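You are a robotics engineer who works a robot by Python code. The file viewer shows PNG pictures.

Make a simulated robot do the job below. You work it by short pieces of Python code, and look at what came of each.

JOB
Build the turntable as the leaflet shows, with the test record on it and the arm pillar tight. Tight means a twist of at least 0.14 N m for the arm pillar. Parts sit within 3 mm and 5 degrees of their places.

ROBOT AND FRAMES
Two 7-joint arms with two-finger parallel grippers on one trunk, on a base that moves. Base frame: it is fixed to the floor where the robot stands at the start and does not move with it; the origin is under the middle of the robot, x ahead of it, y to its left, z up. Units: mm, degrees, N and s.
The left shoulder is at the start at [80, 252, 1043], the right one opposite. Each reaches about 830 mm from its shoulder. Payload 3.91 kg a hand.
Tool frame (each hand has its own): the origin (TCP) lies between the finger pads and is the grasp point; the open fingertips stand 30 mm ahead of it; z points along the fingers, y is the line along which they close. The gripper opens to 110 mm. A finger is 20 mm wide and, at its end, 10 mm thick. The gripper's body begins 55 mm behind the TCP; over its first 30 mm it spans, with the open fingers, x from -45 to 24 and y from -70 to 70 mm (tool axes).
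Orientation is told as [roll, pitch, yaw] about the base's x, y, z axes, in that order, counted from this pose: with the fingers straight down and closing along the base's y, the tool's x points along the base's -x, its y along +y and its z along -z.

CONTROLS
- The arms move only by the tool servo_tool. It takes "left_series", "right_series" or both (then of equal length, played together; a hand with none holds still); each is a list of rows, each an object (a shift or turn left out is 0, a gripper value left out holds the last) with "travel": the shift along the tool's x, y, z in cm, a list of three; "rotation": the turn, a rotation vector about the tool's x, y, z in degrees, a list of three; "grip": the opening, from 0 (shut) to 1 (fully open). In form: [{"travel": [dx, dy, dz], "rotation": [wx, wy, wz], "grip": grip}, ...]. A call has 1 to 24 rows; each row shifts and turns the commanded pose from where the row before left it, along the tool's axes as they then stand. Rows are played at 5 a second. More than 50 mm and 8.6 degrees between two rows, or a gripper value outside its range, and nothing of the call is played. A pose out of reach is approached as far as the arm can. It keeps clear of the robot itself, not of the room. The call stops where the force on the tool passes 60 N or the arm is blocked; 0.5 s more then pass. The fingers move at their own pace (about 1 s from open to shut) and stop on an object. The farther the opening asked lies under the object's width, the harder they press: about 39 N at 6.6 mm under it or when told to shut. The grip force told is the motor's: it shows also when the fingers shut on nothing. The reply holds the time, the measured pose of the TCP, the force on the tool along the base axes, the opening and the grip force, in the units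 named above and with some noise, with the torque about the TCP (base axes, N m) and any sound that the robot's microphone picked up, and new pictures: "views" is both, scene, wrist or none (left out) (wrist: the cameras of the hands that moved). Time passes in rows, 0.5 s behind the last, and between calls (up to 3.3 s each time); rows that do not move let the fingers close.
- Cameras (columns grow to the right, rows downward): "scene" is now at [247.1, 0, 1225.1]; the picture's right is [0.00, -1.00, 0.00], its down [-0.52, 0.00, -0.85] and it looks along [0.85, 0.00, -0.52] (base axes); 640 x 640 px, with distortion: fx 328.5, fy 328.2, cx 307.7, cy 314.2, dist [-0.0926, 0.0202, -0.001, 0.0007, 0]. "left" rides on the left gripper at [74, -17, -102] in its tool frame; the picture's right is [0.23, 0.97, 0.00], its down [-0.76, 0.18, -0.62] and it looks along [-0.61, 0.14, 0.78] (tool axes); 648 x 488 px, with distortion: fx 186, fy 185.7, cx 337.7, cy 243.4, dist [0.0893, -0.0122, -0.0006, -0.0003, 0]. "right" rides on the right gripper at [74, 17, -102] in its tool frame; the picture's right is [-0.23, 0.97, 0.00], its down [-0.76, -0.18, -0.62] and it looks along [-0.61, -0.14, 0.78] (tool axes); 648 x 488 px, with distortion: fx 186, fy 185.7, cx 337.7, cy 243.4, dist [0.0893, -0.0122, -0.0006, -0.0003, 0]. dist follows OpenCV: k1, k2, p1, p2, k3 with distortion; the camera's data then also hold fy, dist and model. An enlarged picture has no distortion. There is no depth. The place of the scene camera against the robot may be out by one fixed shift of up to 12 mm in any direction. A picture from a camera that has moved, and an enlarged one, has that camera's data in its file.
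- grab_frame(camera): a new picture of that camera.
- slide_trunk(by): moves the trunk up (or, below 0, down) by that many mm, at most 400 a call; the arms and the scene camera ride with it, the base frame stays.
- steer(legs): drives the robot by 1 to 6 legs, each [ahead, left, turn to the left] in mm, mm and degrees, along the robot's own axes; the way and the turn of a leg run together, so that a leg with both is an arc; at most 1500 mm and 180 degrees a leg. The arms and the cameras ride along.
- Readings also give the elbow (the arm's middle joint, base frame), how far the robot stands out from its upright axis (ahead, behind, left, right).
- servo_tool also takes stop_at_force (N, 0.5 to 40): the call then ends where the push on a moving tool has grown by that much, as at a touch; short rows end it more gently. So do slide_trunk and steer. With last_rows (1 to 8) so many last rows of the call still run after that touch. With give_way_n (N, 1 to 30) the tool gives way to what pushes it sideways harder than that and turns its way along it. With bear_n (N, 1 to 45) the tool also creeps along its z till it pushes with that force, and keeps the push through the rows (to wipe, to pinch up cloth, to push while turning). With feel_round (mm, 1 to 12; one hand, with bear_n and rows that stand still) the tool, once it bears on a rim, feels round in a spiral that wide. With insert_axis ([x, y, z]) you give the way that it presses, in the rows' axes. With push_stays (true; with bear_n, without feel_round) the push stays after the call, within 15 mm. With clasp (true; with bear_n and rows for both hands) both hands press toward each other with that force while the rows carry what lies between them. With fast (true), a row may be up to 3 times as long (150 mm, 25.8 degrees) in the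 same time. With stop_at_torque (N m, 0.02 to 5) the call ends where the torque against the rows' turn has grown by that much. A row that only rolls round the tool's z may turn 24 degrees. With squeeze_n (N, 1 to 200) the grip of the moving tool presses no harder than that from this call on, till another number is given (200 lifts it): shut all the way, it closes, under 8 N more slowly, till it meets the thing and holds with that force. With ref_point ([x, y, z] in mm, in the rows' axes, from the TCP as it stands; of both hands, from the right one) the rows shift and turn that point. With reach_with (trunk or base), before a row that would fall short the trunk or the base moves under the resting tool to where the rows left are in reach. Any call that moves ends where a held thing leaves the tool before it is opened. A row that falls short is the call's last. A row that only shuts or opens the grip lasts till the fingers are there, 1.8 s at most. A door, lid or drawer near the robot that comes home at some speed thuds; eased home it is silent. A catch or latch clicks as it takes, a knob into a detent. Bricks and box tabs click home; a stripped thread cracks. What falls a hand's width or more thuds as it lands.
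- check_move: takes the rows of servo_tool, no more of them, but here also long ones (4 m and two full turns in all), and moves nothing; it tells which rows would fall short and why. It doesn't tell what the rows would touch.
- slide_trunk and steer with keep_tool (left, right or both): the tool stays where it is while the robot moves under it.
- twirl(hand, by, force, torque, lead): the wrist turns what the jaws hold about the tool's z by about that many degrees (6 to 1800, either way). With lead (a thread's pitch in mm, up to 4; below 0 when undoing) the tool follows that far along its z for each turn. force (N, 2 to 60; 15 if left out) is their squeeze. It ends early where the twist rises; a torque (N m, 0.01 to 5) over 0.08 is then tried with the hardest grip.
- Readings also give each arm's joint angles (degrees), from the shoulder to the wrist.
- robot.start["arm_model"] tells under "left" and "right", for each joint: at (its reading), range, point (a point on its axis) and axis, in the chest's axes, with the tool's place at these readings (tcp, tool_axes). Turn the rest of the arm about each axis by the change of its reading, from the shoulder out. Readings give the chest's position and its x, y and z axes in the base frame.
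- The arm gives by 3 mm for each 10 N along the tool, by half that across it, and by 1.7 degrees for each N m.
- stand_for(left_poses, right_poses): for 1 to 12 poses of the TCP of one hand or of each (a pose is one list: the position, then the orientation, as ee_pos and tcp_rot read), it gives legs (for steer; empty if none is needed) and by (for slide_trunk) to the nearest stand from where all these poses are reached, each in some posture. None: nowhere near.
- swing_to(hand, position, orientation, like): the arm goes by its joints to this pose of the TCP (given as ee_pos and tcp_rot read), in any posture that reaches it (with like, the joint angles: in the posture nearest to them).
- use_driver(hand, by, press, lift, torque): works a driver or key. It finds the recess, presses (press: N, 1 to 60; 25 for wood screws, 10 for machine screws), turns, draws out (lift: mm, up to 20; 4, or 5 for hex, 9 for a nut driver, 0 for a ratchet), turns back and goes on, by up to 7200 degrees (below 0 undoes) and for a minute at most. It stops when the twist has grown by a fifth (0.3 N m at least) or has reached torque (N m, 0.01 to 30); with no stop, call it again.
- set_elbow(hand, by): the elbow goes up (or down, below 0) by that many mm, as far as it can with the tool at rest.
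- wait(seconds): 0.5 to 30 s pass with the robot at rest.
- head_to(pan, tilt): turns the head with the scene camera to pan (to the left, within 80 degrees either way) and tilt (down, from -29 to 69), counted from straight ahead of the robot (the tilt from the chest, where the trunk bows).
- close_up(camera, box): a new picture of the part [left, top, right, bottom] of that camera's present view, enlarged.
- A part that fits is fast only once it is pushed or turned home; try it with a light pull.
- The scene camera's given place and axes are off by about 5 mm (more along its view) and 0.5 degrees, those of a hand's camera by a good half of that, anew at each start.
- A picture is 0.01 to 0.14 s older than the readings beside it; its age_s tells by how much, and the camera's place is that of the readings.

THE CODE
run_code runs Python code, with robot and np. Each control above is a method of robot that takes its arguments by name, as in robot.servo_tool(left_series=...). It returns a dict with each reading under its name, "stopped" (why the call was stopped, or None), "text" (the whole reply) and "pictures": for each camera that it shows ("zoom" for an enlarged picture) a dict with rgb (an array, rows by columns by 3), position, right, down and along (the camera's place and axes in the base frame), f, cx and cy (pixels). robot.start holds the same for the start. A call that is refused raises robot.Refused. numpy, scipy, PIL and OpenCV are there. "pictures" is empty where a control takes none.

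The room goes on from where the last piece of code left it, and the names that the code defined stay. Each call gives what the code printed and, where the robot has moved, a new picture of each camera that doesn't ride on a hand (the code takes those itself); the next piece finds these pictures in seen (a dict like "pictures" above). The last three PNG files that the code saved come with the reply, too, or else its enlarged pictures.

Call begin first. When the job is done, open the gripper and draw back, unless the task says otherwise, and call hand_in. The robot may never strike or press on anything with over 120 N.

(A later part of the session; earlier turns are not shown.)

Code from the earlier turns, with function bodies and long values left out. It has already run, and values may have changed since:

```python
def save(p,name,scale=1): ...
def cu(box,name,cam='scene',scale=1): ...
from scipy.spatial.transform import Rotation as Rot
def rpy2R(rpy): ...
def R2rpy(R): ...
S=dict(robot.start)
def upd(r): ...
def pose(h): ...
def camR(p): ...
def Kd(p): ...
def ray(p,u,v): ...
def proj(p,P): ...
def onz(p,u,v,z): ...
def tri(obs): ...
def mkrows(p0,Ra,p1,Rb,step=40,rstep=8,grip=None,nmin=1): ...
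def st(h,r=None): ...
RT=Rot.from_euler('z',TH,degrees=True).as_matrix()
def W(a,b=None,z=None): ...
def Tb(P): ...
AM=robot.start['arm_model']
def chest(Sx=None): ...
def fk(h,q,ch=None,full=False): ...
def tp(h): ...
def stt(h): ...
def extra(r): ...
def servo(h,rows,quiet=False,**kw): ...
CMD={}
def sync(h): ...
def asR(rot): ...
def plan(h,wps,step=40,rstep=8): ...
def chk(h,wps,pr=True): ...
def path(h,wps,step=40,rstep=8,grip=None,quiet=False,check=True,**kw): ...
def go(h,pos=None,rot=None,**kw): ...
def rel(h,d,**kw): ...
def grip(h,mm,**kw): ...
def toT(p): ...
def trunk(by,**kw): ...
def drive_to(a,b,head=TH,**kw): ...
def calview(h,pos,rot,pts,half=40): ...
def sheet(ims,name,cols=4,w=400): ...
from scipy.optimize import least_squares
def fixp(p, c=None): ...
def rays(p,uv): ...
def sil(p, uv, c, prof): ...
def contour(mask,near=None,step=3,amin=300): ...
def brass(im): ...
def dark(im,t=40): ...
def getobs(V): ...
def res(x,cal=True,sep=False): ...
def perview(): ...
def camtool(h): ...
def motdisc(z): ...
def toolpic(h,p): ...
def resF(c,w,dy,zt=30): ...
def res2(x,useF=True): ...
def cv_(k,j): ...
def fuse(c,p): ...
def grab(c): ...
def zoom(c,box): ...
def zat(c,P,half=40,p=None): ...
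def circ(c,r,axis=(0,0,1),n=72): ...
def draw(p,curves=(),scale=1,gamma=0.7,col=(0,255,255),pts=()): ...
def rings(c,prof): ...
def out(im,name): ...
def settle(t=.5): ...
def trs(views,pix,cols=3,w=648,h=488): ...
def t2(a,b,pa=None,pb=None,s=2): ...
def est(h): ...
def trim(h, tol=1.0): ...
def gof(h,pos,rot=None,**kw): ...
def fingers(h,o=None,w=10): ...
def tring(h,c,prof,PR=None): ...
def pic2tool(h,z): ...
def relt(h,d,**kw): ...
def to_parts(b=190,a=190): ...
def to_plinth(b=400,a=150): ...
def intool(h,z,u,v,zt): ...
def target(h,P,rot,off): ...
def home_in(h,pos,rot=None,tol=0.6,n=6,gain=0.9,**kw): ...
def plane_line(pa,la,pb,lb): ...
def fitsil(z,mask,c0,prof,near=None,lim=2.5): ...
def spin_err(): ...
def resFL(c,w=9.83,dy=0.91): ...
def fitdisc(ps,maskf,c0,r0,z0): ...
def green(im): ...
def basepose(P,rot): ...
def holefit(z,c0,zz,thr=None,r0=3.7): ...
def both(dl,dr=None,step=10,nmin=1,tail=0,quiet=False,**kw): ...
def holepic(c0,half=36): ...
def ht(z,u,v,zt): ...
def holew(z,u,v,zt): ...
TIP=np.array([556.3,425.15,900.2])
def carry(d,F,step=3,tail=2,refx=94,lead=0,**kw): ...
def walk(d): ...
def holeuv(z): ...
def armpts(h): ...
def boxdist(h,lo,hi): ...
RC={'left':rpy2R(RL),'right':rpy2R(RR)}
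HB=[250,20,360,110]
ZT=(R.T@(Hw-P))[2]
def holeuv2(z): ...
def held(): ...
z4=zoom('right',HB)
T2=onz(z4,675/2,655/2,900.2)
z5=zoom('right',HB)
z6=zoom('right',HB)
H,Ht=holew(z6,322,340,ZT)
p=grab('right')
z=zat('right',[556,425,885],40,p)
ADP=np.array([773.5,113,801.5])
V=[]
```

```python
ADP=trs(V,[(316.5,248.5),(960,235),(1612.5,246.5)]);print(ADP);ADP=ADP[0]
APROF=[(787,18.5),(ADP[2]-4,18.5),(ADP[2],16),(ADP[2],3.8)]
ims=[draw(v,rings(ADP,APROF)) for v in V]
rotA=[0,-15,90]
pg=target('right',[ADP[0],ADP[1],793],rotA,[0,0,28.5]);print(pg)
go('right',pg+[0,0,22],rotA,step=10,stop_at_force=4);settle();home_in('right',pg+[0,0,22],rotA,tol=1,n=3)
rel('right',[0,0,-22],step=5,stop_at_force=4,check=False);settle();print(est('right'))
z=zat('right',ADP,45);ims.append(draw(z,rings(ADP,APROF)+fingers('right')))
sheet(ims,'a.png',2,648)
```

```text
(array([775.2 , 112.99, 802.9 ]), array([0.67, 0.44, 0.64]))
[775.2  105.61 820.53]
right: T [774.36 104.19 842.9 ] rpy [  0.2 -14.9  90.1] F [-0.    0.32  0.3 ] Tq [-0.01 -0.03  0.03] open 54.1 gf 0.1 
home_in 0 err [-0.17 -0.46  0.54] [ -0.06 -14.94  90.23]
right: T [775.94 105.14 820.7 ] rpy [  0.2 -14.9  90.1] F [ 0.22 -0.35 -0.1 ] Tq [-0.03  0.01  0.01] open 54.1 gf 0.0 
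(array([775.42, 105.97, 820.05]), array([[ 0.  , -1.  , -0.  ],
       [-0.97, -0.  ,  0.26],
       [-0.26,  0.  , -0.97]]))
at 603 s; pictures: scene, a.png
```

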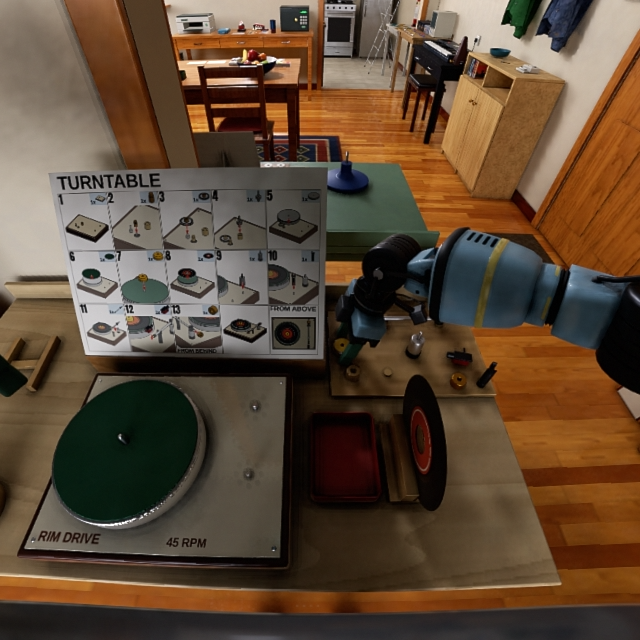

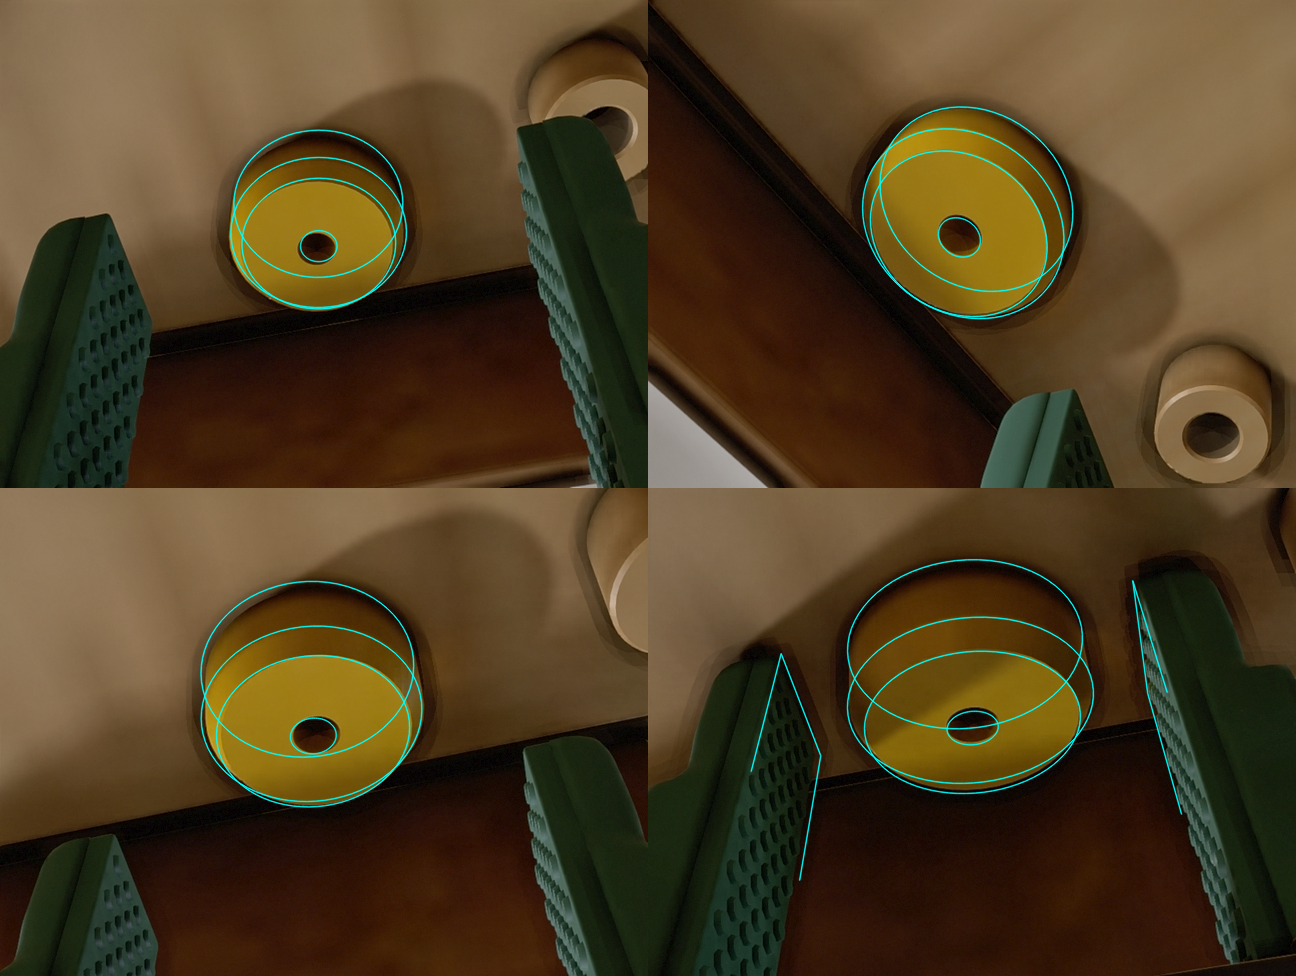

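```python
grip('right',0,squeeze_n=25); servo('right',[{}]*2)
z=zat('right',ADP,45);PR=pic2tool('right',z);ADPt=PR[1].T@(ADP-PR[0]);ADPax=PR[1].T@[0,0,1];print(ADPt,ADPax)
APROF=[(-15.5,18),(-4,18),(0,16),(0,3.8)]
def heldrings(PR,c,ax,prof): return [circ(PR[0]+PR[1]@(c+ax*s),r,PR[1]@ax) for s,r in prof]
a=draw(z,heldrings(PR,ADPt,ADPax,APROF))
rel('right',[0,-5,30],step=6,stop_at_force=8,check=False);rel('right',[0,-30,50],step=15);settle()
P,R=est('right');z=zat('right',P+R@ADPt,45);PR=pic2tool('right',z)
b=draw(z,heldrings(PR,ADPt,ADPax,APROF))
sheet([a,b],'a.png',2,648)
```

```text
right: T [775.87 105.33 820.6 ] rpy [  0.2 -14.9  90.1] F [-0.32  0.32  0.8 ] Tq [0.   0.   0.02] open 35.8 gf 22.6 
right: T [775.87 105.33 820.6 ] rpy [  0.2 -14.9  90.1] F [ 0.16  0.47 -0.3 ] Tq [0.03 0.   0.03] open 35.8 gf 22.5 
[-2.37  0.18 18.38] [-0.26  0.   -0.97]
right: T [776.1  100.24 850.3 ] rpy [  0.2 -14.9  90.1] F [ 0.44  0.57 -0.3 ] Tq [ 0.03 -0.01 -0.04] open 35.8 gf 22.9 
right: T [775.72  70.8  899.8 ] rpy [  0.2 -14.9  90.1] F [0.22 0.28 0.2 ] Tq [-0.    0.03  0.02] open 35.8 gf 22.1
at 608 s; pictures: scene, a.png
```

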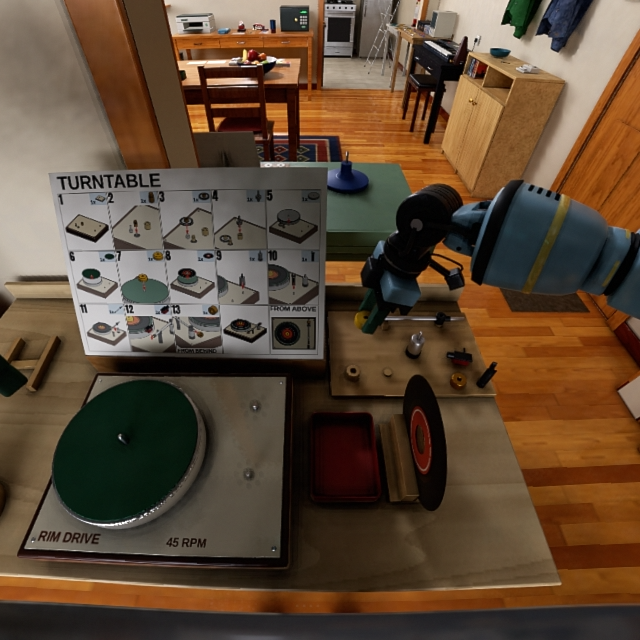

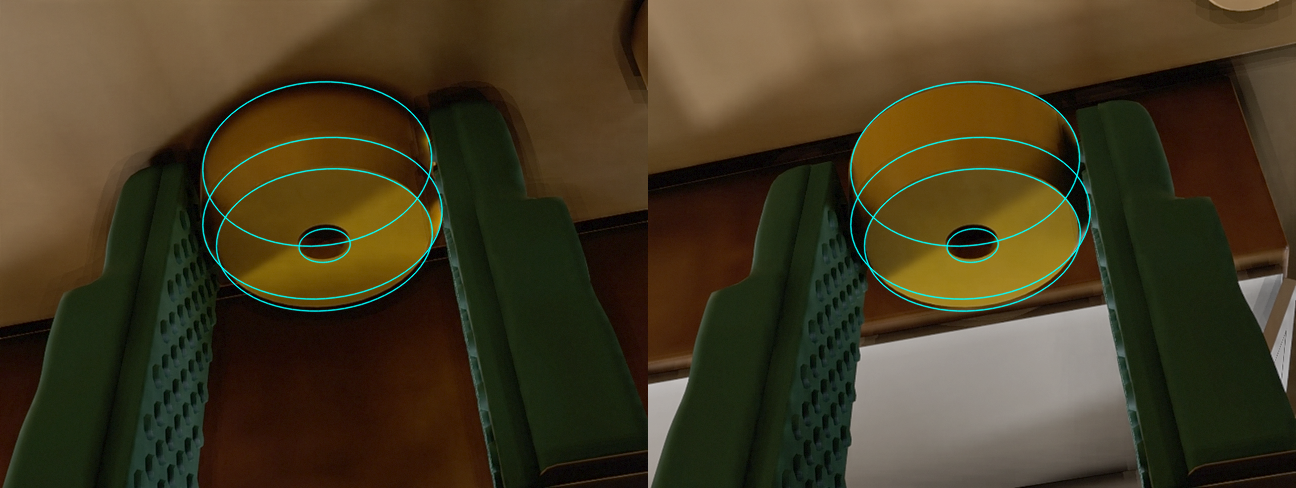

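```python
path('right',[([740,40,1050],[0,-15,90]),([660,40,1050],[0,-15,-170]),([620,40,1050],[0,-15,-70]),([600,40,1050],[0,-15,0])],quiet=True)
drive_to(140,390)
rotA=[0,-15,0]
ADPt=ADPt+np.array([0.25,0,0.25])
ADB=ADPt+ADPax*-15.5   # bottom centre in tool
go('right',target('right',[TIP[0],TIP[1],925],rotA,ADB),rotA);settle()
home_in('right',target('right',[TIP[0],TIP[1],925],rotA,ADB),rotA,n=3,tol=.8)
z=zat('right',[TIP[0],TIP[1],910],40);PR=pic2tool('right',z);print(PR[0]+PR[1]@ADB)
out(draw(z,rings(TIP,[(879.3,4.6),(900.2,2)])+heldrings(PR,ADPt,ADPax,APROF),2),'a.png')
```

```text
robot at [142.25 383.56   0.  ] -19.2 None stands out [425.0, 286.0, 621.0, 511.0]
right: T [550.55 422.95 958.5 ] rpy [  0.2 -15.4  -0.2] F [0.  0.  0.7] Tq [0.   0.02 0.02] open 35.8 gf 22.7 
home_in 1 err [0.15 0.29 0.43] [ -0.19 -14.92   0.21]
[556.4  425.36 925.42]
at 623 s; pictures: scene, a.png
```

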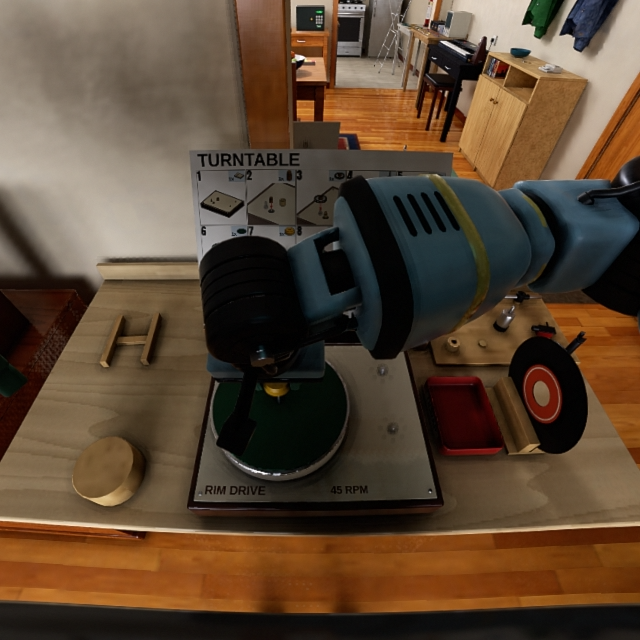

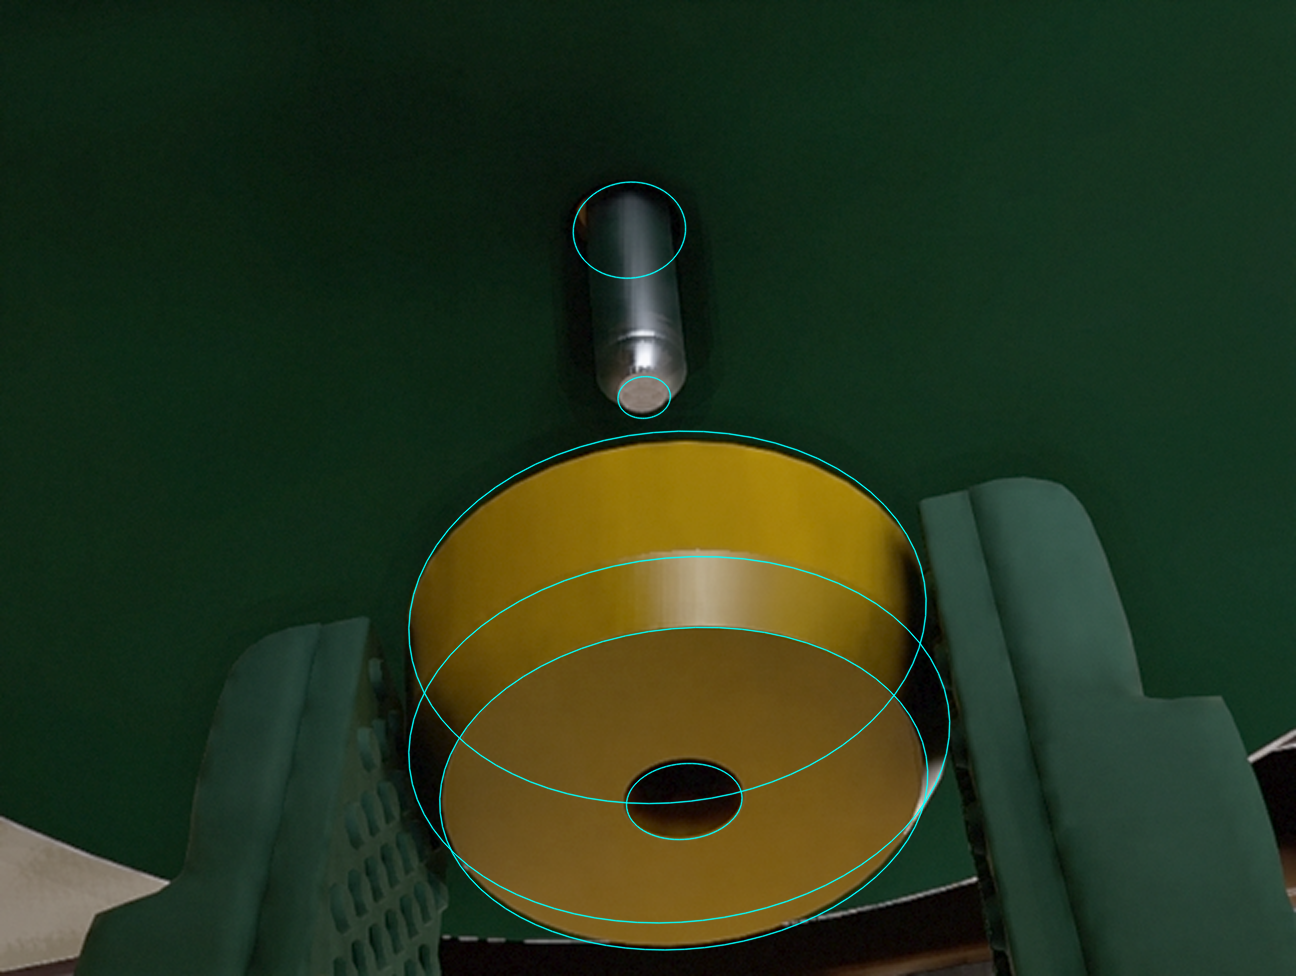

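```python
ADB=ADPt+ADPax*-14.5
rel('right',[0,0,-22],step=5,stop_at_force=3,check=False,quiet=True);settle()
home_in('right',target('right',[TIP[0],TIP[1],903.5],rotA,ADB),rotA,n=4,tol=.5)
r=rel('right',[0,0,-28],step=1.5,stop_at_force=3.5,check=False);settle()
P,R=est('right');B=P+R@ADB;print(B)
if B[2]>890:
    r=servo('right',[{}]*5,bear_n=8,feel_round=3,insert_axis=(R.T@[0,0,-1]).tolist()); sync('right');settle();P,R=est('right');print(P+R@ADB)
z=zat('right',[TIP[0],TIP[1],890],40);PR=pic2tool('right',z)
out(draw(z,rings(TIP,[(879.3,18),(900.2,2)])+heldrings(PR,ADPt,ADPax,APROF[2:]),1.5),'a.png')
```

```text
home_in 3 err [0.09 0.19 0.27] [ -0.19 -14.97   0.18]
   >> stopped in row 16 (right hand): the force on the tool changed by as much as was asked; the commanded pose now lies on the row's line, as far along as the tool got
right: T [547.6  424.81 914.  ] rpy [ -0.1 -14.8   0.1] F [-2.03  1.01 -1.7 ] Tq [-0.01  0.06  0.01] open 35.8 gf 22.6 STOP:stopped in row 16 (right hand): the force on the tool changed by as much as was asked; the commanded pose now lies on the row's line, as far along as the tool got
[555.19 425.86 882.5 ]
at 633 s; pictures: scene, a.png
```

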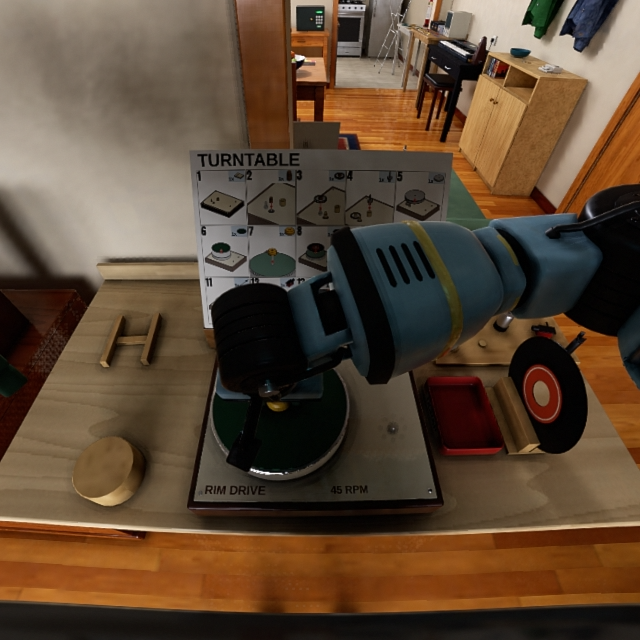

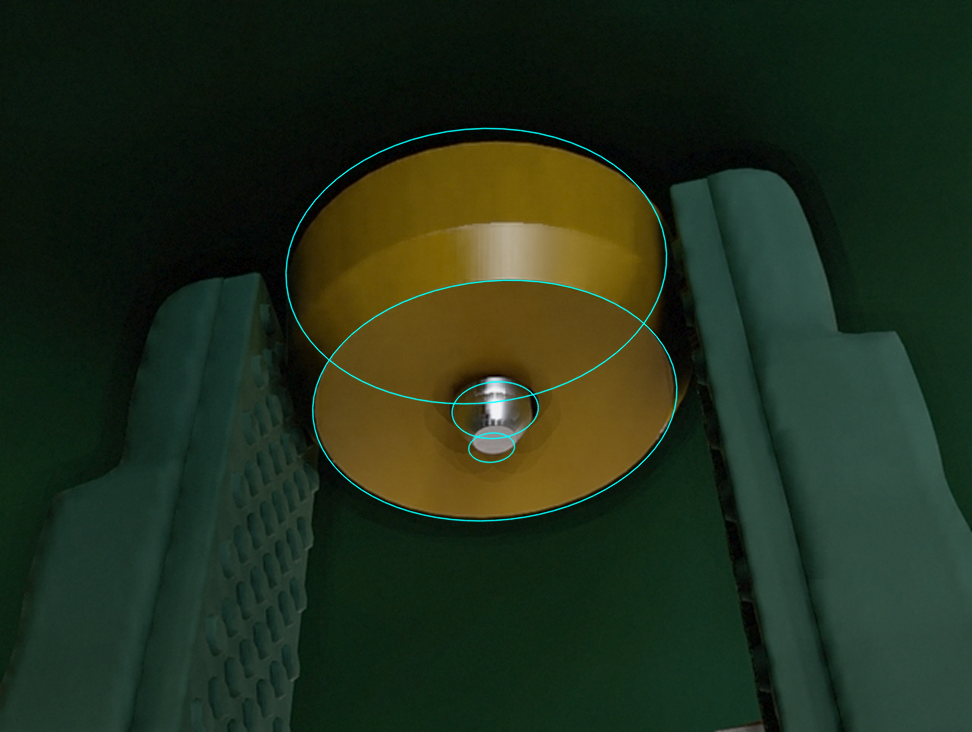

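```python
r=rel('right',[-0.4,0.2,-5],step=0.5,stop_at_force=7,check=False);settle()
P,R=est('right');print(P+R@ADB)
grip('right',52);rel('right',[0,0,50],step=10,quiet=True)
go('right',[520,425,935],[0,-35,0],quiet=True);settle()
z=zat('right',[TIP[0],TIP[1],890],35);zA=z
out(draw(z,rings(TIP,[(879.5,18),(894,16),(900.2,2)]),1.5),'a.png')
```

```text
right: T [547.19 425.41 912.2 ] rpy [  0.1 -15.2  -0. ] F [ 0.6  -0.85  5.5 ] Tq [ 0.01 -0.01 -0.02] open 35.8 gf 21.8 
[555.54 425.47 880.21]
right: T [547.1  425.38 912.3 ] rpy [  0.1 -15.1  -0. ] F [ 0.22 -0.66 -0.1 ] Tq [-0.    0.01  0.04] open 52.1 gf 0.1
at 640 s; pictures: scene, a.png
```

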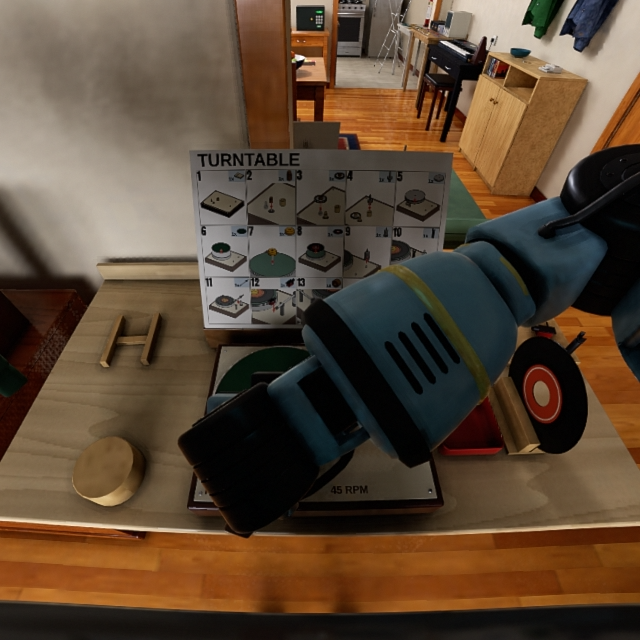

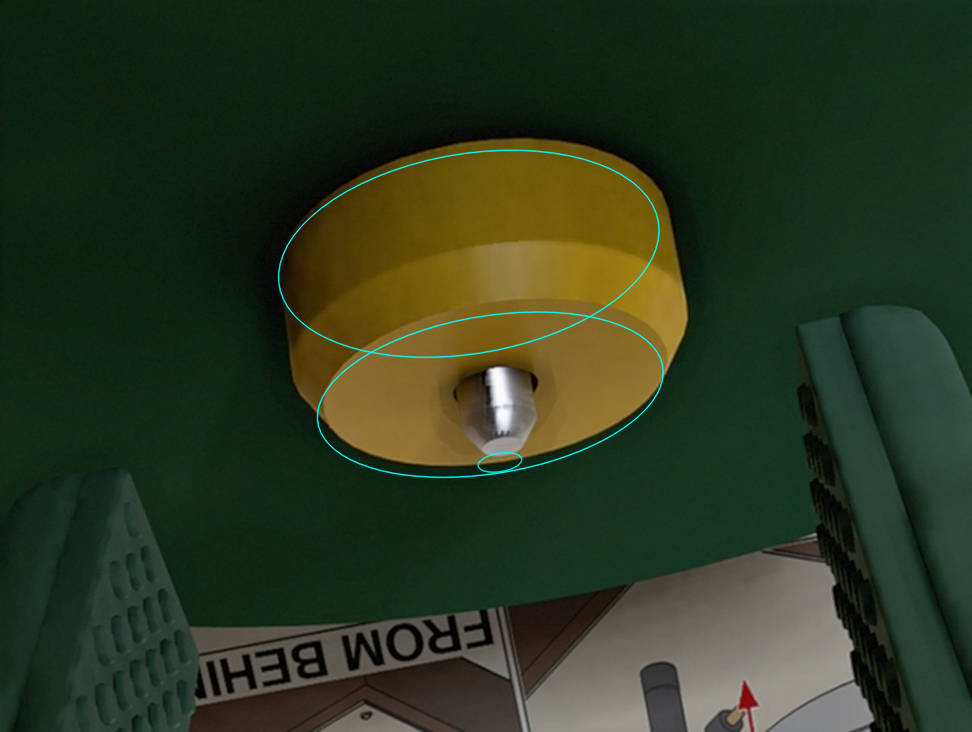

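```python
go('right',[500,380,1060],[0,0,0],quiet=True,grip=30/110)
go('left',[440,660,1120],[0,0,-30],quiet=True)
drive_to(60,250)
V=[]
REC=np.array([562,28,875.])
for pos,rot in [([560,110,1030],[0,0,-90]),([570,-50,1030],[0,0,-20]),([590,11,1040],[0,0,0])]:
    go('right',pos,rot);settle();V.append(grab('right'))
z=zat('right',[562,28,930],60)
sheet([draw(v,[circ(REC,87.5,(0,1,0)),circ(REC,19,(0,1,0))]) for v in V]+[draw(z,[circ(REC,87.5,(0,1,0))])],'a.png',2,900)
```

```text
robot at [ 57.49 253.96   0.  ] -18.7 None stands out [448.0, 286.0, 617.0, 371.0]
right: T [ 559.95  108.06 1030.  ] rpy [  0.1   0.3 -90.1] F [ 0.51 -0.88  0.7 ] Tq [ 0.05 -0.    0.04] open 29.6 gf 0.1 
right: T [ 569.33  -50.77 1030.6 ] rpy [  0.3   0.1 -20.1] F [-0.44 -0.57 -1.5 ] Tq [0.01 0.01 0.04] open 29.6 gf 0.1 
right: T [ 589.75   10.79 1041.4 ] rpy [ 0.2 -0.2 -0.1] F [ 0.47  0.47 -0.5 ] Tq [0.03 0.01 0.01] open 29.6 gf 0.0
at 652 s; pictures: scene, a.png
```

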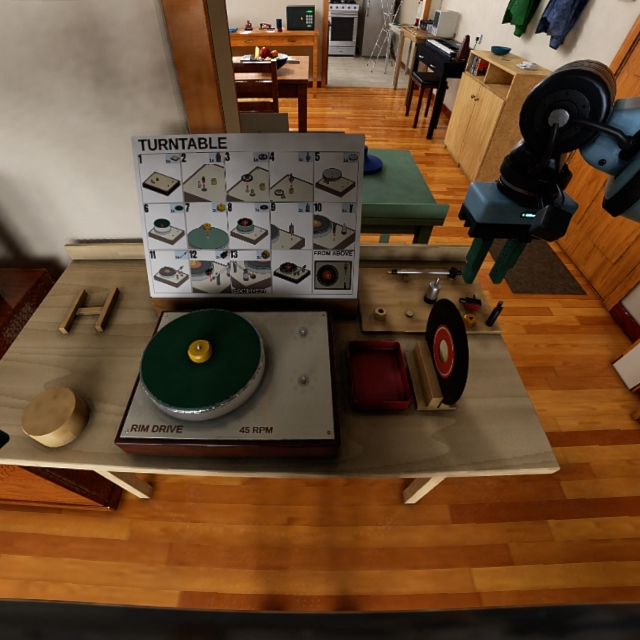

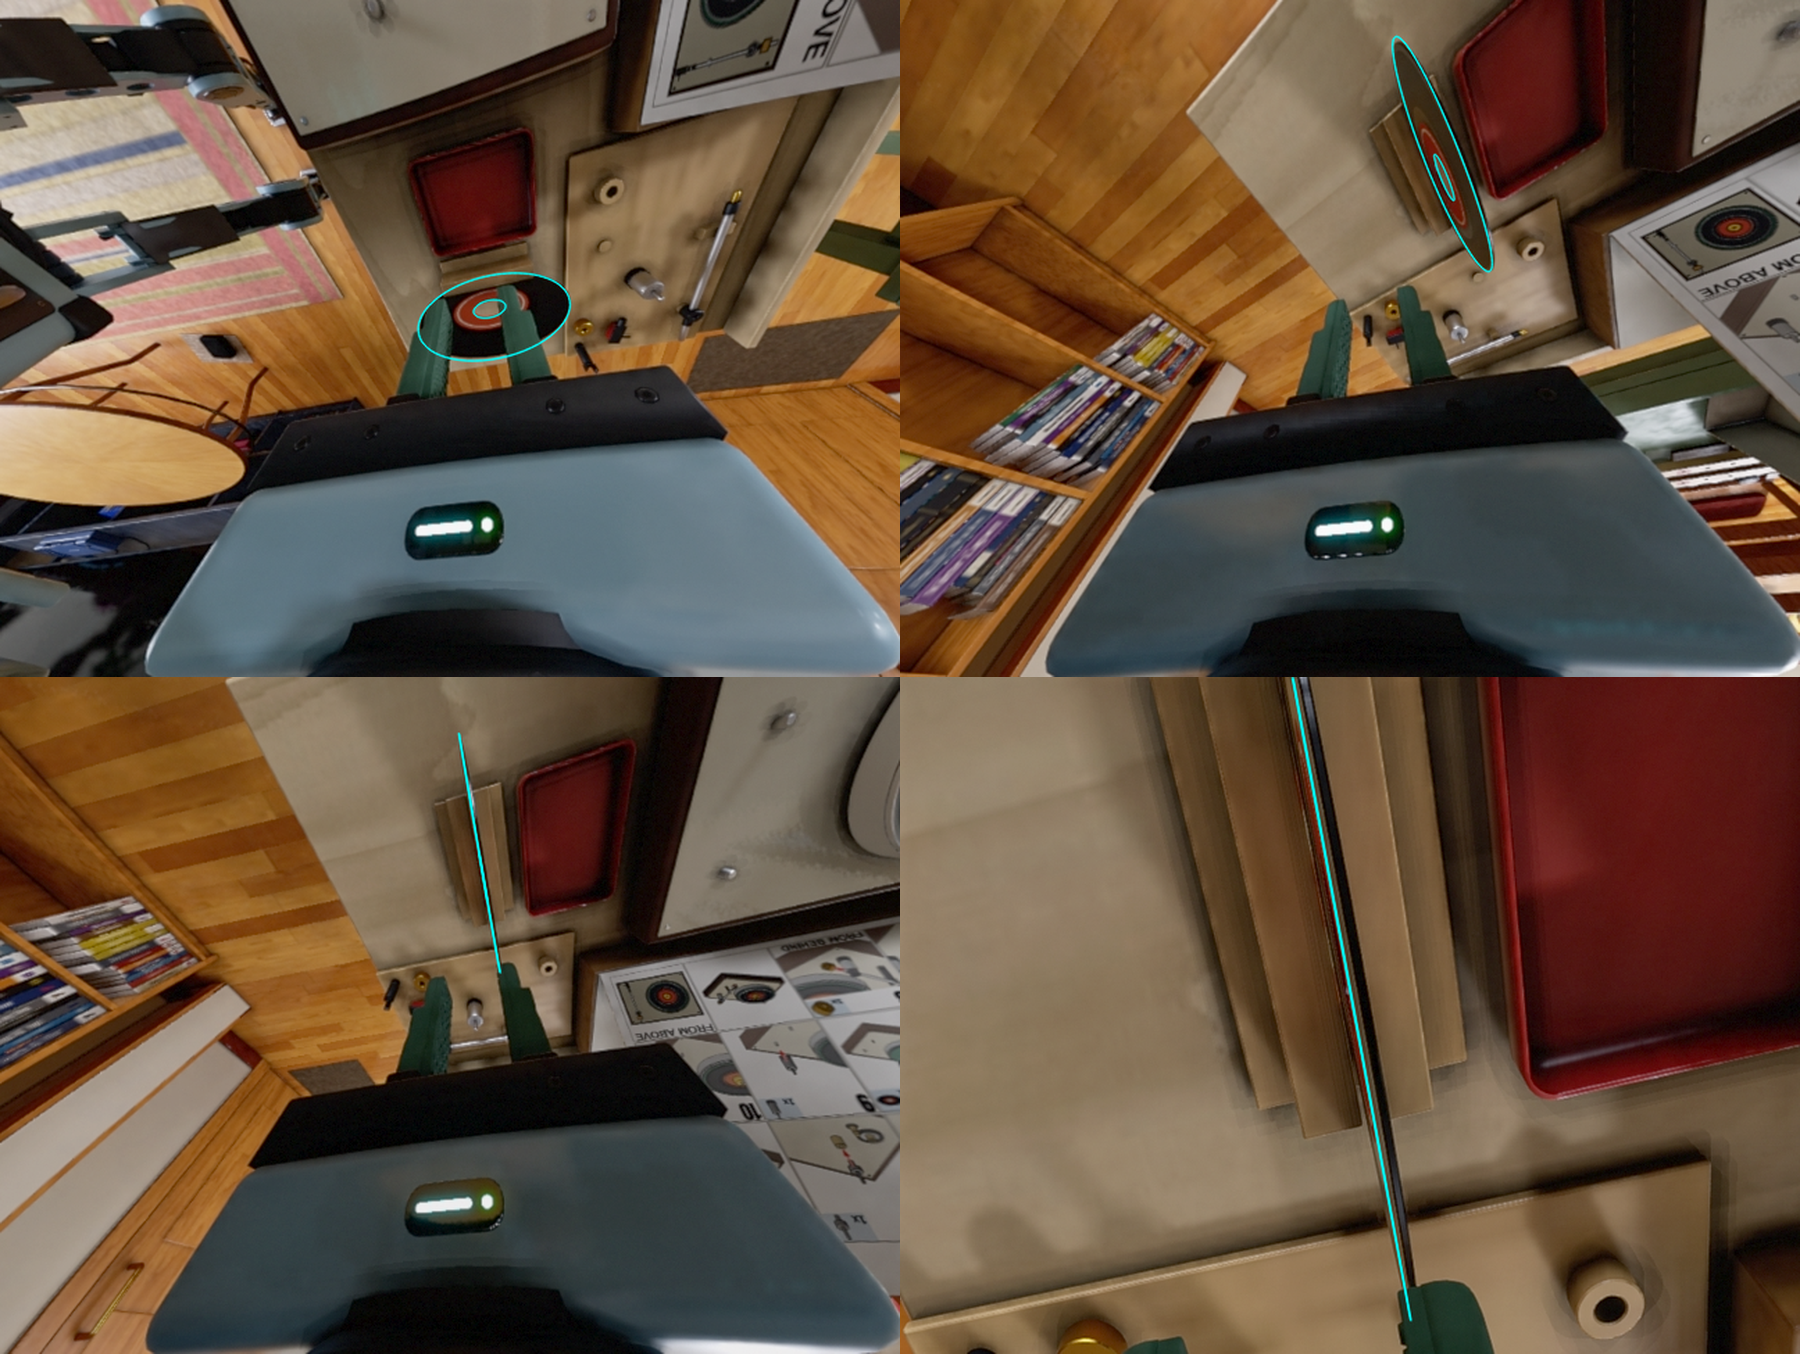

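```python
go('right',[562,100,1010],[0,0,-90],quiet=True,grip=1);settle();za=zat('right',[562,29.5,905],55)
go('right',[562,20,1030],[0,0,-20],quiet=True);
go('right',[562,-60,1020],[0,0,10],quiet=True);settle();zb=zat('right',[562,29.5,895],60)
REC=np.array([562,29.5,875.])
sheet([draw(v,[circ(REC,87.5,(0,1,0)),circ(REC,19,(0,1,0))]) for v in(za,zb)],'a.png',2,972)
```

```text
at 660 s; pictures: scene, a.png
```

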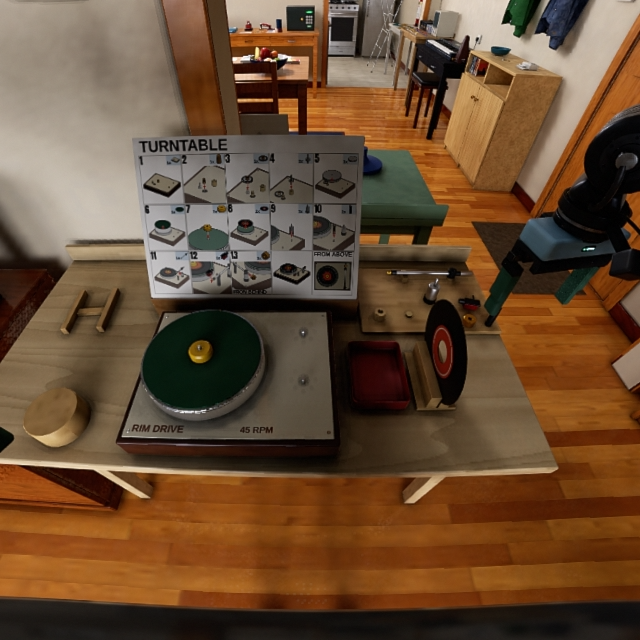

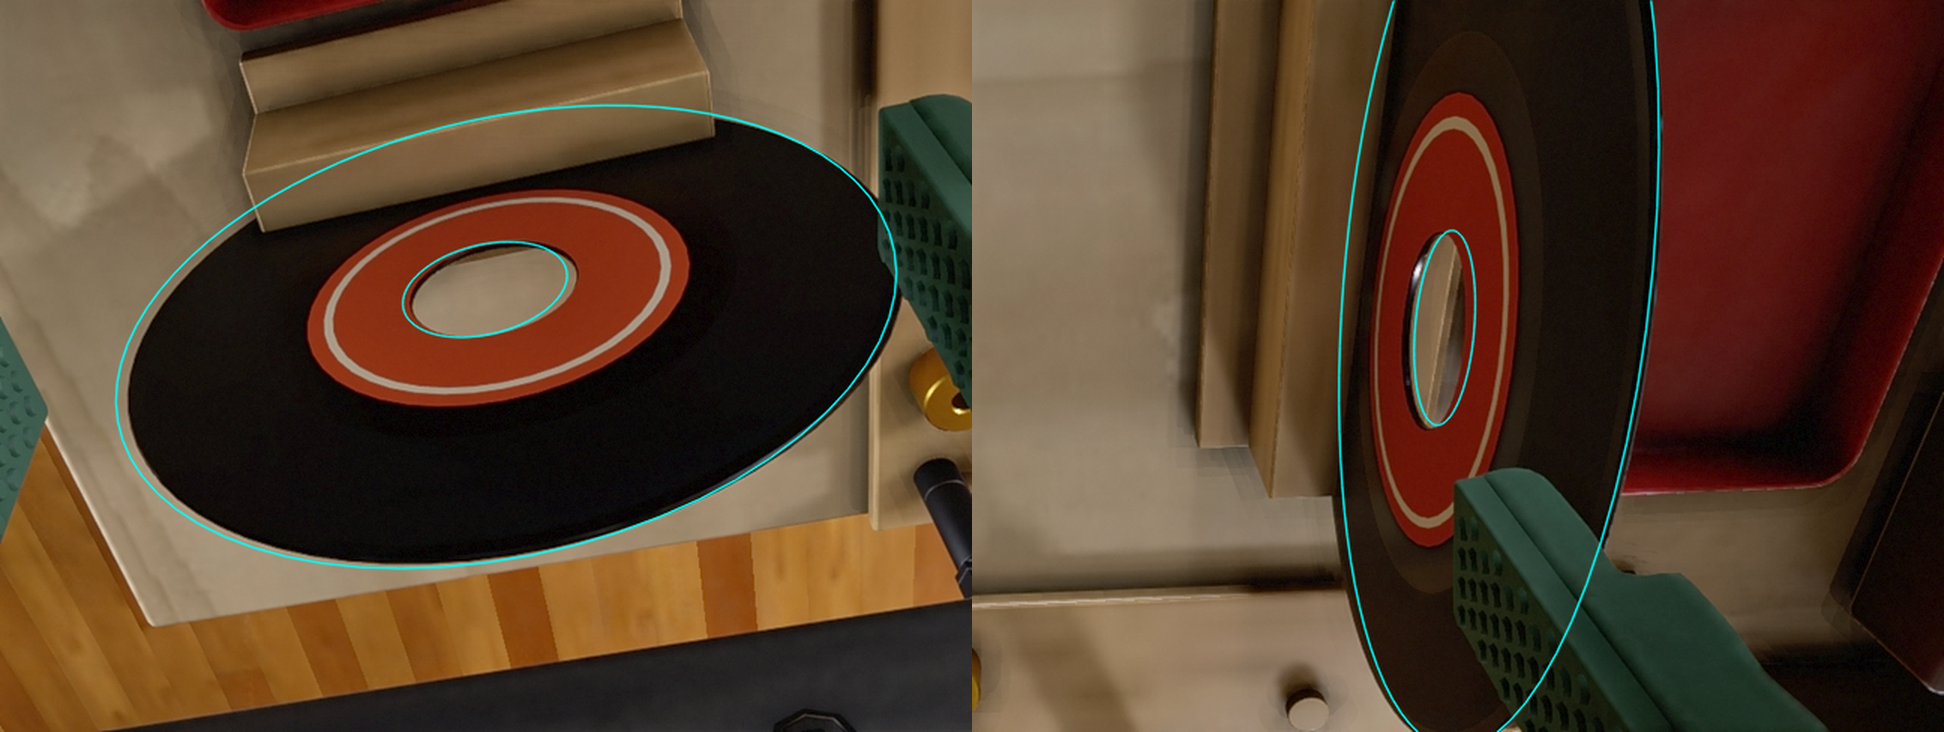

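```python
REC=np.array([563.7,29.5,874.5])
go('right',[REC[0],REC[1],1010],[0,0,0],grip=20/110);settle();home_in('right',[REC[0],REC[1],1005],[0,0,0],tol=.8,n=3)
rel('right',[0,0,-22],step=5,stop_at_force=3,check=False);settle();home_in('right',[REC[0],REC[1],983],[0,0,0],tol=.8,n=3,stop_at_force=3)
z=zat('right',[REC[0],REC[1],958],45);PR=pic2tool('right',z)
out(draw(z,[circ(REC,87.5,(0,1,0),200)[:]]+fingers('right'),1.5),'a.png')
```

```text
right: T [ 562.73   30.11 1011.3 ] rpy [ 0.1  0.1 -0.3] F [-0.54 -0.6  -0.3 ] Tq [-0.   -0.02 -0.01] open 83.1 gf 0.0 
home_in 1 err [-0.09  0.06  0.5 ] [-0.1   0.02  0.21]
right: T [564.15  28.37 983.1 ] rpy [-0.2  0.1  0.2] F [-1.04 -0.67 -0.9 ] Tq [-0.01 -0.01  0.  ] open 19.7 gf 0.1 
home_in 0 err [ 0.35 -0.55  0.25] [-0.08  0.09  0.13]
at 665 s; pictures: scene, a.png
```

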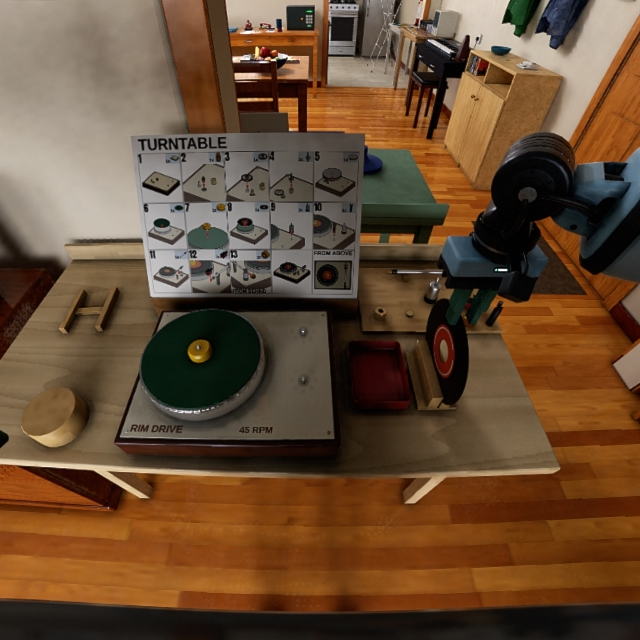

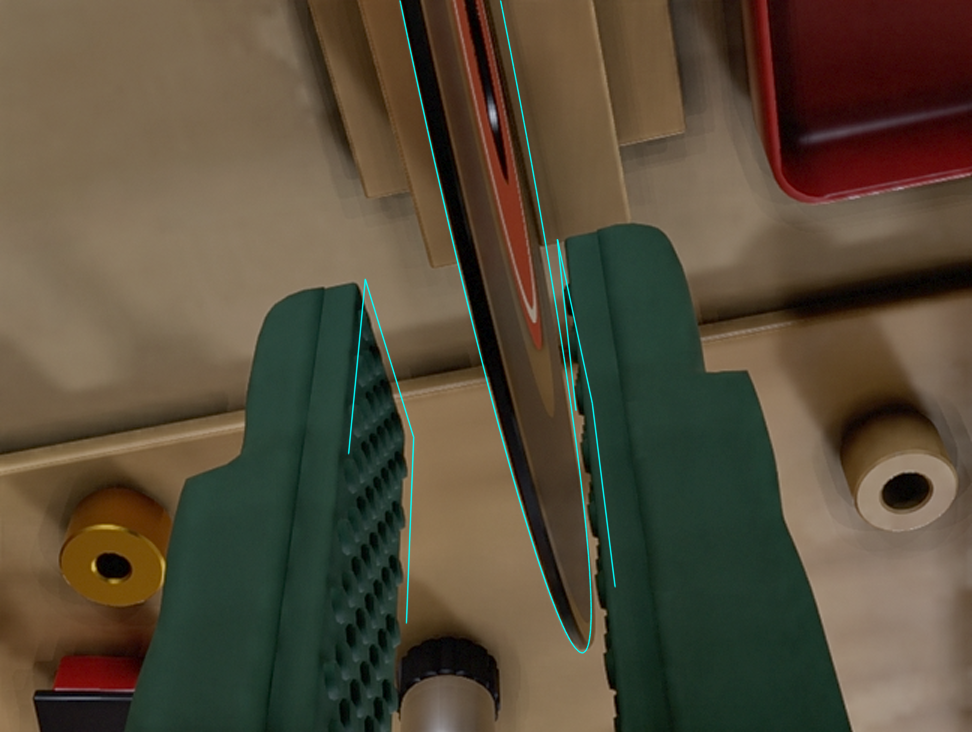

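```python
rel('right',[0,1.4,0],check=False,quiet=True)
grip('right',0,squeeze_n=35); servo('right',[{}]*2)
REC=np.array([563.7,30.4,874.5])
P,R=est('right');RECt=R.T@(REC-P);print(RECt);RECt[1]=0
rel('right',[0,0,40],step=4,stop_at_force=5,check=False)
rel('right',[0,0,35],step=10,check=False);settle()
P,R=est('right');z=zat('right',P+R@[0,0,70],70);PR=pic2tool('right',z)
def recrings(PR): return [circ(PR[0]+PR[1]@RECt,r,PR[1][:,1],150) for r in(87.5,19)]
out(draw(z,recrings(PR),1.3),'a.png')
RH=np.array([[0,1,0],[0,0,1],[1,0,0.]]).T   # x=+b,y=up,z=+a
RF=rpy2R([0,-90,0])
print(S['right_joint angles'])
chk('right',[([500,30,1080],[0,-40,0]),([470,30,1020],RF),([470,30,1000],RH)])
print(robot.stand_for(right_poses=[basepose([448,425,893],RH),basepose([448,425,960],RH),basepose([400,425,893],RH)])['text'])
```

```text
right: T [563.64  28.63 983.8 ] rpy [-0.2  0.   0.2] F [-0.76  0.69 -0.3 ] Tq [-0.03  0.01  0.  ] open 0.5 gf 38.7 
right: T [563.64  28.63 983.8 ] rpy [-0.3  0.   0.2] F [-0.16 -0.16  0.3 ] Tq [-0.07  0.01 -0.04] open 0.5 gf 39.1 
[  0.69   1.53 109.05]
right: T [ 563.9   28.5 1024.7] rpy [0.3 0.1 0.1] F [-0.03  0.09 -0.2 ] Tq [-0.03 -0.04  0.01] open 0.5 gf 38.9 
right: T [ 562.66   29.67 1059.6 ] rpy [0.3 0.  0.1] F [ 0.38 -0.19 -0.7 ] Tq [-0.04  0.03 -0.01] open 0.4 gf 39.3 
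[124.8, 43.8, -85.7, 100.1, -81.2, 99.2, -123.3]
right hand would fall short: row 5, 6, 7, 8, 9, 10, 11, 12, 13, 14, 15, 16, 17 (row 5: joint 4 at its end (1 is at the shoulder); short by 9.0 mm and 6.0 degrees; the last pose is in reach with the trunk moved by 50.0 mm; with reach_with the robot looks for a place from which the rows are in reach)
legs: [[-150.0, 150.0, 0.0]]
by: -200.0
at 671 s; pictures: scene, a.png
```

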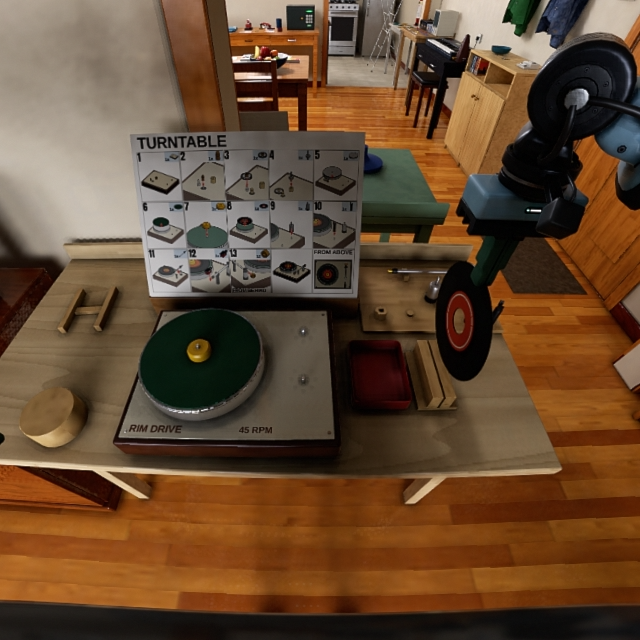

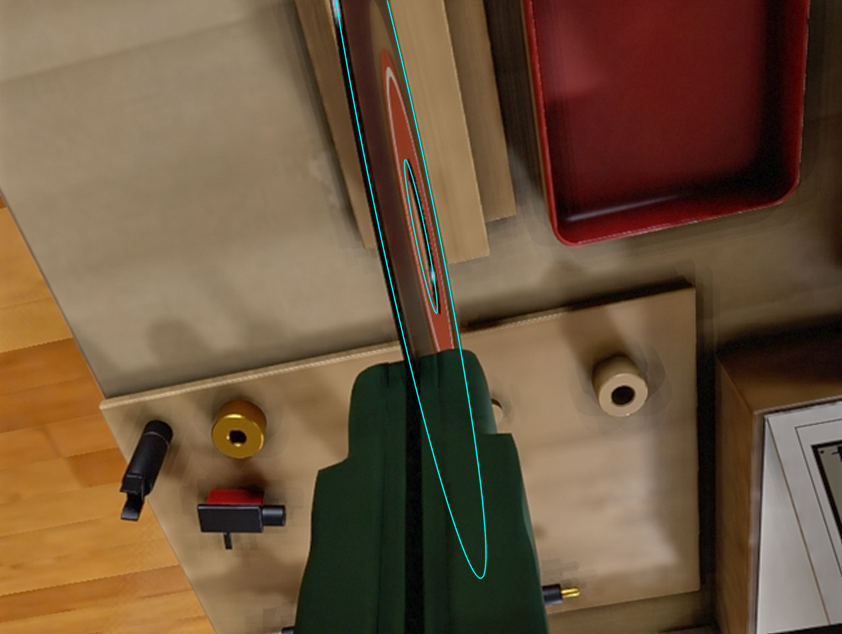

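```python
for uv in[(175,337),(60,292),(100,362)]: print([onz(V[0],*uv,zz) for zz in(450,750)])
rel('right',[0,0,25],quiet=True)
walk([-150,60]);walk([-10,170]);sync('left');sync('right')
P=CMD['right'][0];print(P)
chk('right',[(P+[60,0,0],[0,-45,0]),(P+[70,30,-60],RF),([450,330,990],RH),([448,425,960],RH),([448,425,893],RH)])
```

```text
[array([-842.99, -886.12,  450.  ]), array([-222.96, -415.82,  750.  ])]
[array([-1003.97,  -318.99,   450.  ]), array([-313.6 ,  -96.47,  750.  ])]
[array([-1590.66, -1048.25,   450.  ]), array([-643.97, -507.12,  750.  ])]
robot at [-89.03 316.82   0.  ] -19.1 None
left: T [ 209.72  589.4  1119.3 ] rpy [  0.   -0.1 -29.8] F [0.38 0.13 0.1 ] Tq [-0.02 -0.02  0.01] open 110.0 gf 0.0 
right: T [ 414.67   86.23 1084.5 ] rpy [ 0.2 -0.2  0.2] F [ 0.29 -0.54 -0.8 ] Tq [ 0.01 -0.05  0.01] open 0.4 gf 38.9 
robot at [-100.19  481.91    0.  ] -19.2 None
left: T [ 199.72  757.62 1119.2 ] rpy [ -0.1  -0.2 -30. ] F [0.63 0.   0.5 ] Tq [ 0.03 -0.01  0.03] open 110.0 gf 0.0 
right: T [ 404.29  255.28 1084.3 ] rpy [ 0.3 -0.1 -0. ] F [ 0.13  0.25 -1.1 ] Tq [ 0.   -0.01  0.  ] open 0.4 gf 38.7 
[ 404.29  255.28 1084.3 ]
right hand would fall short: row 7, 8, 9, 10, 11, 12, 13, 14, 15, 16, 17, 18, 19, 20 (row 7: joint 5 at its end (1 is at the shoulder); short by 12.0 mm and 9.0 degrees; another posture of the arm reaches the last pose; with reach_with the robot looks for a place from which the rows are in reach)
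at 676 s; pictures: scene
```

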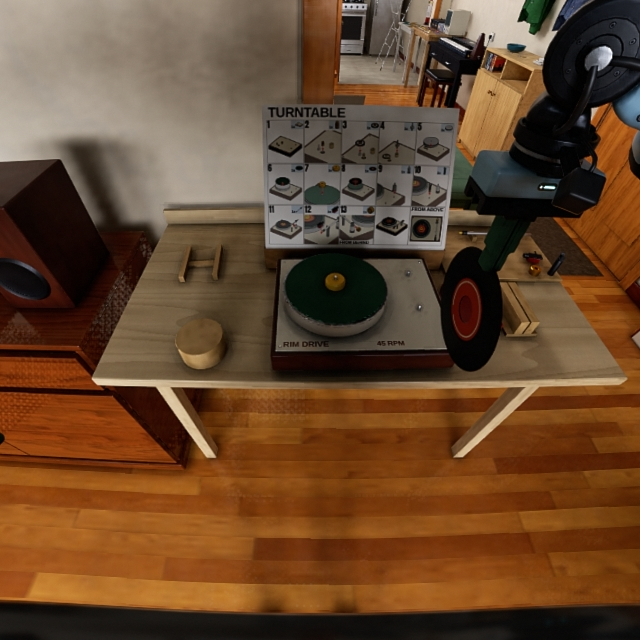

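```python
def chestT(dpos=(0,0,0)):
    c,C=chest(); return Tb(c)+np.array(dpos,float),RT.T@C
def ik(h,P,R,q0,ch=None,wq=0.02,elbow=None):
    ch=ch or chestT(); rg=np.array(AM[h]['range'],float); q0=np.clip(q0,rg[:,0]+1,rg[:,1]-1)
    def f(q):
        p,r,pts,_=fk(h,q,ch,True)
        e=[p-P,np.degrees(Rot.from_matrix(r.T@R).as_rotvec())*3,(q-q0)*wq]
        if elbow is not None: e.append([(pts[3][2]-elbow)*0.05])
        return np.concatenate(e)
    s=least_squares(f,q0,bounds=(rg[:,0],rg[:,1]),max_nfev=60)
    p,r,pts,_=fk(h,s.x,ch,True)
    return s.x,np.linalg.norm(s.fun[:6]),pts[3]
def iks(h,P,R,n=12,ch=None):
    rg=np.array(AM[h]['range'],float); rng=np.random.default_rng(0); o=[]
    for i in range(n):
        q,e,el=ik(h,np.array(P,float),asR(R),rng.uniform(rg[:,0],rg[:,1]),ch,wq=0.002)
        if e<1: o.append((q,el))
    for q,el in sorted(o,key=lambda t:t[1][2]): print(np.round(q),'elbow',np.round(el),'margin',round(min((q-rg[:,0]).min(),(rg[:,1]-q).min())))
    return o
print(S['right_joint angles'],Tb(S['right_elbow']))
o=iks('right',[448,425,893],RH,20)
```

```text
[126.9, 43.3, -84.2, 98.7, -79.6, 101.8, -123.6] [ 212.67   19.91 1207.5 ]
[ 39.   9. -47. 104. 120.  52. -22.] elbow [ 56. 200. 832.] margin 32
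[ 21. -21. -18. 104. 121.  18. -55.] elbow [-39. 358. 842.] margin 2
[ 20. -23. -16. 104. 124.  16. -59.] elbow [-41. 367. 846.] margin 0
[ 20. -23. -16. 104. -56. -16. 121.] elbow [-41. 367. 846.] margin 0
[ 20. -23. -16. 104. -56. -16. 121.] elbow [-41. 367. 846.] margin 0
[ 55.  19. -66. 104. -52. -68. 171.] elbow [125. 147. 873.] margin 1
[  78.   23.  -94.  104.  -39.  -85. -172.] elbow [208. 127. 954.] margin 0
[  79.   23.  -95.  104.  -38.  -86. -171.] elbow [213. 127. 960.] margin 1
[  83.   22. -100.  104.  144.   88.   12.] elbow [223. 129. 974.] margin 20
[  85.   22. -102.  104.  146.   89.   14.] elbow [229. 131. 982.] margin 18
at 676 s; pictures: none, as the robot has not moved
```

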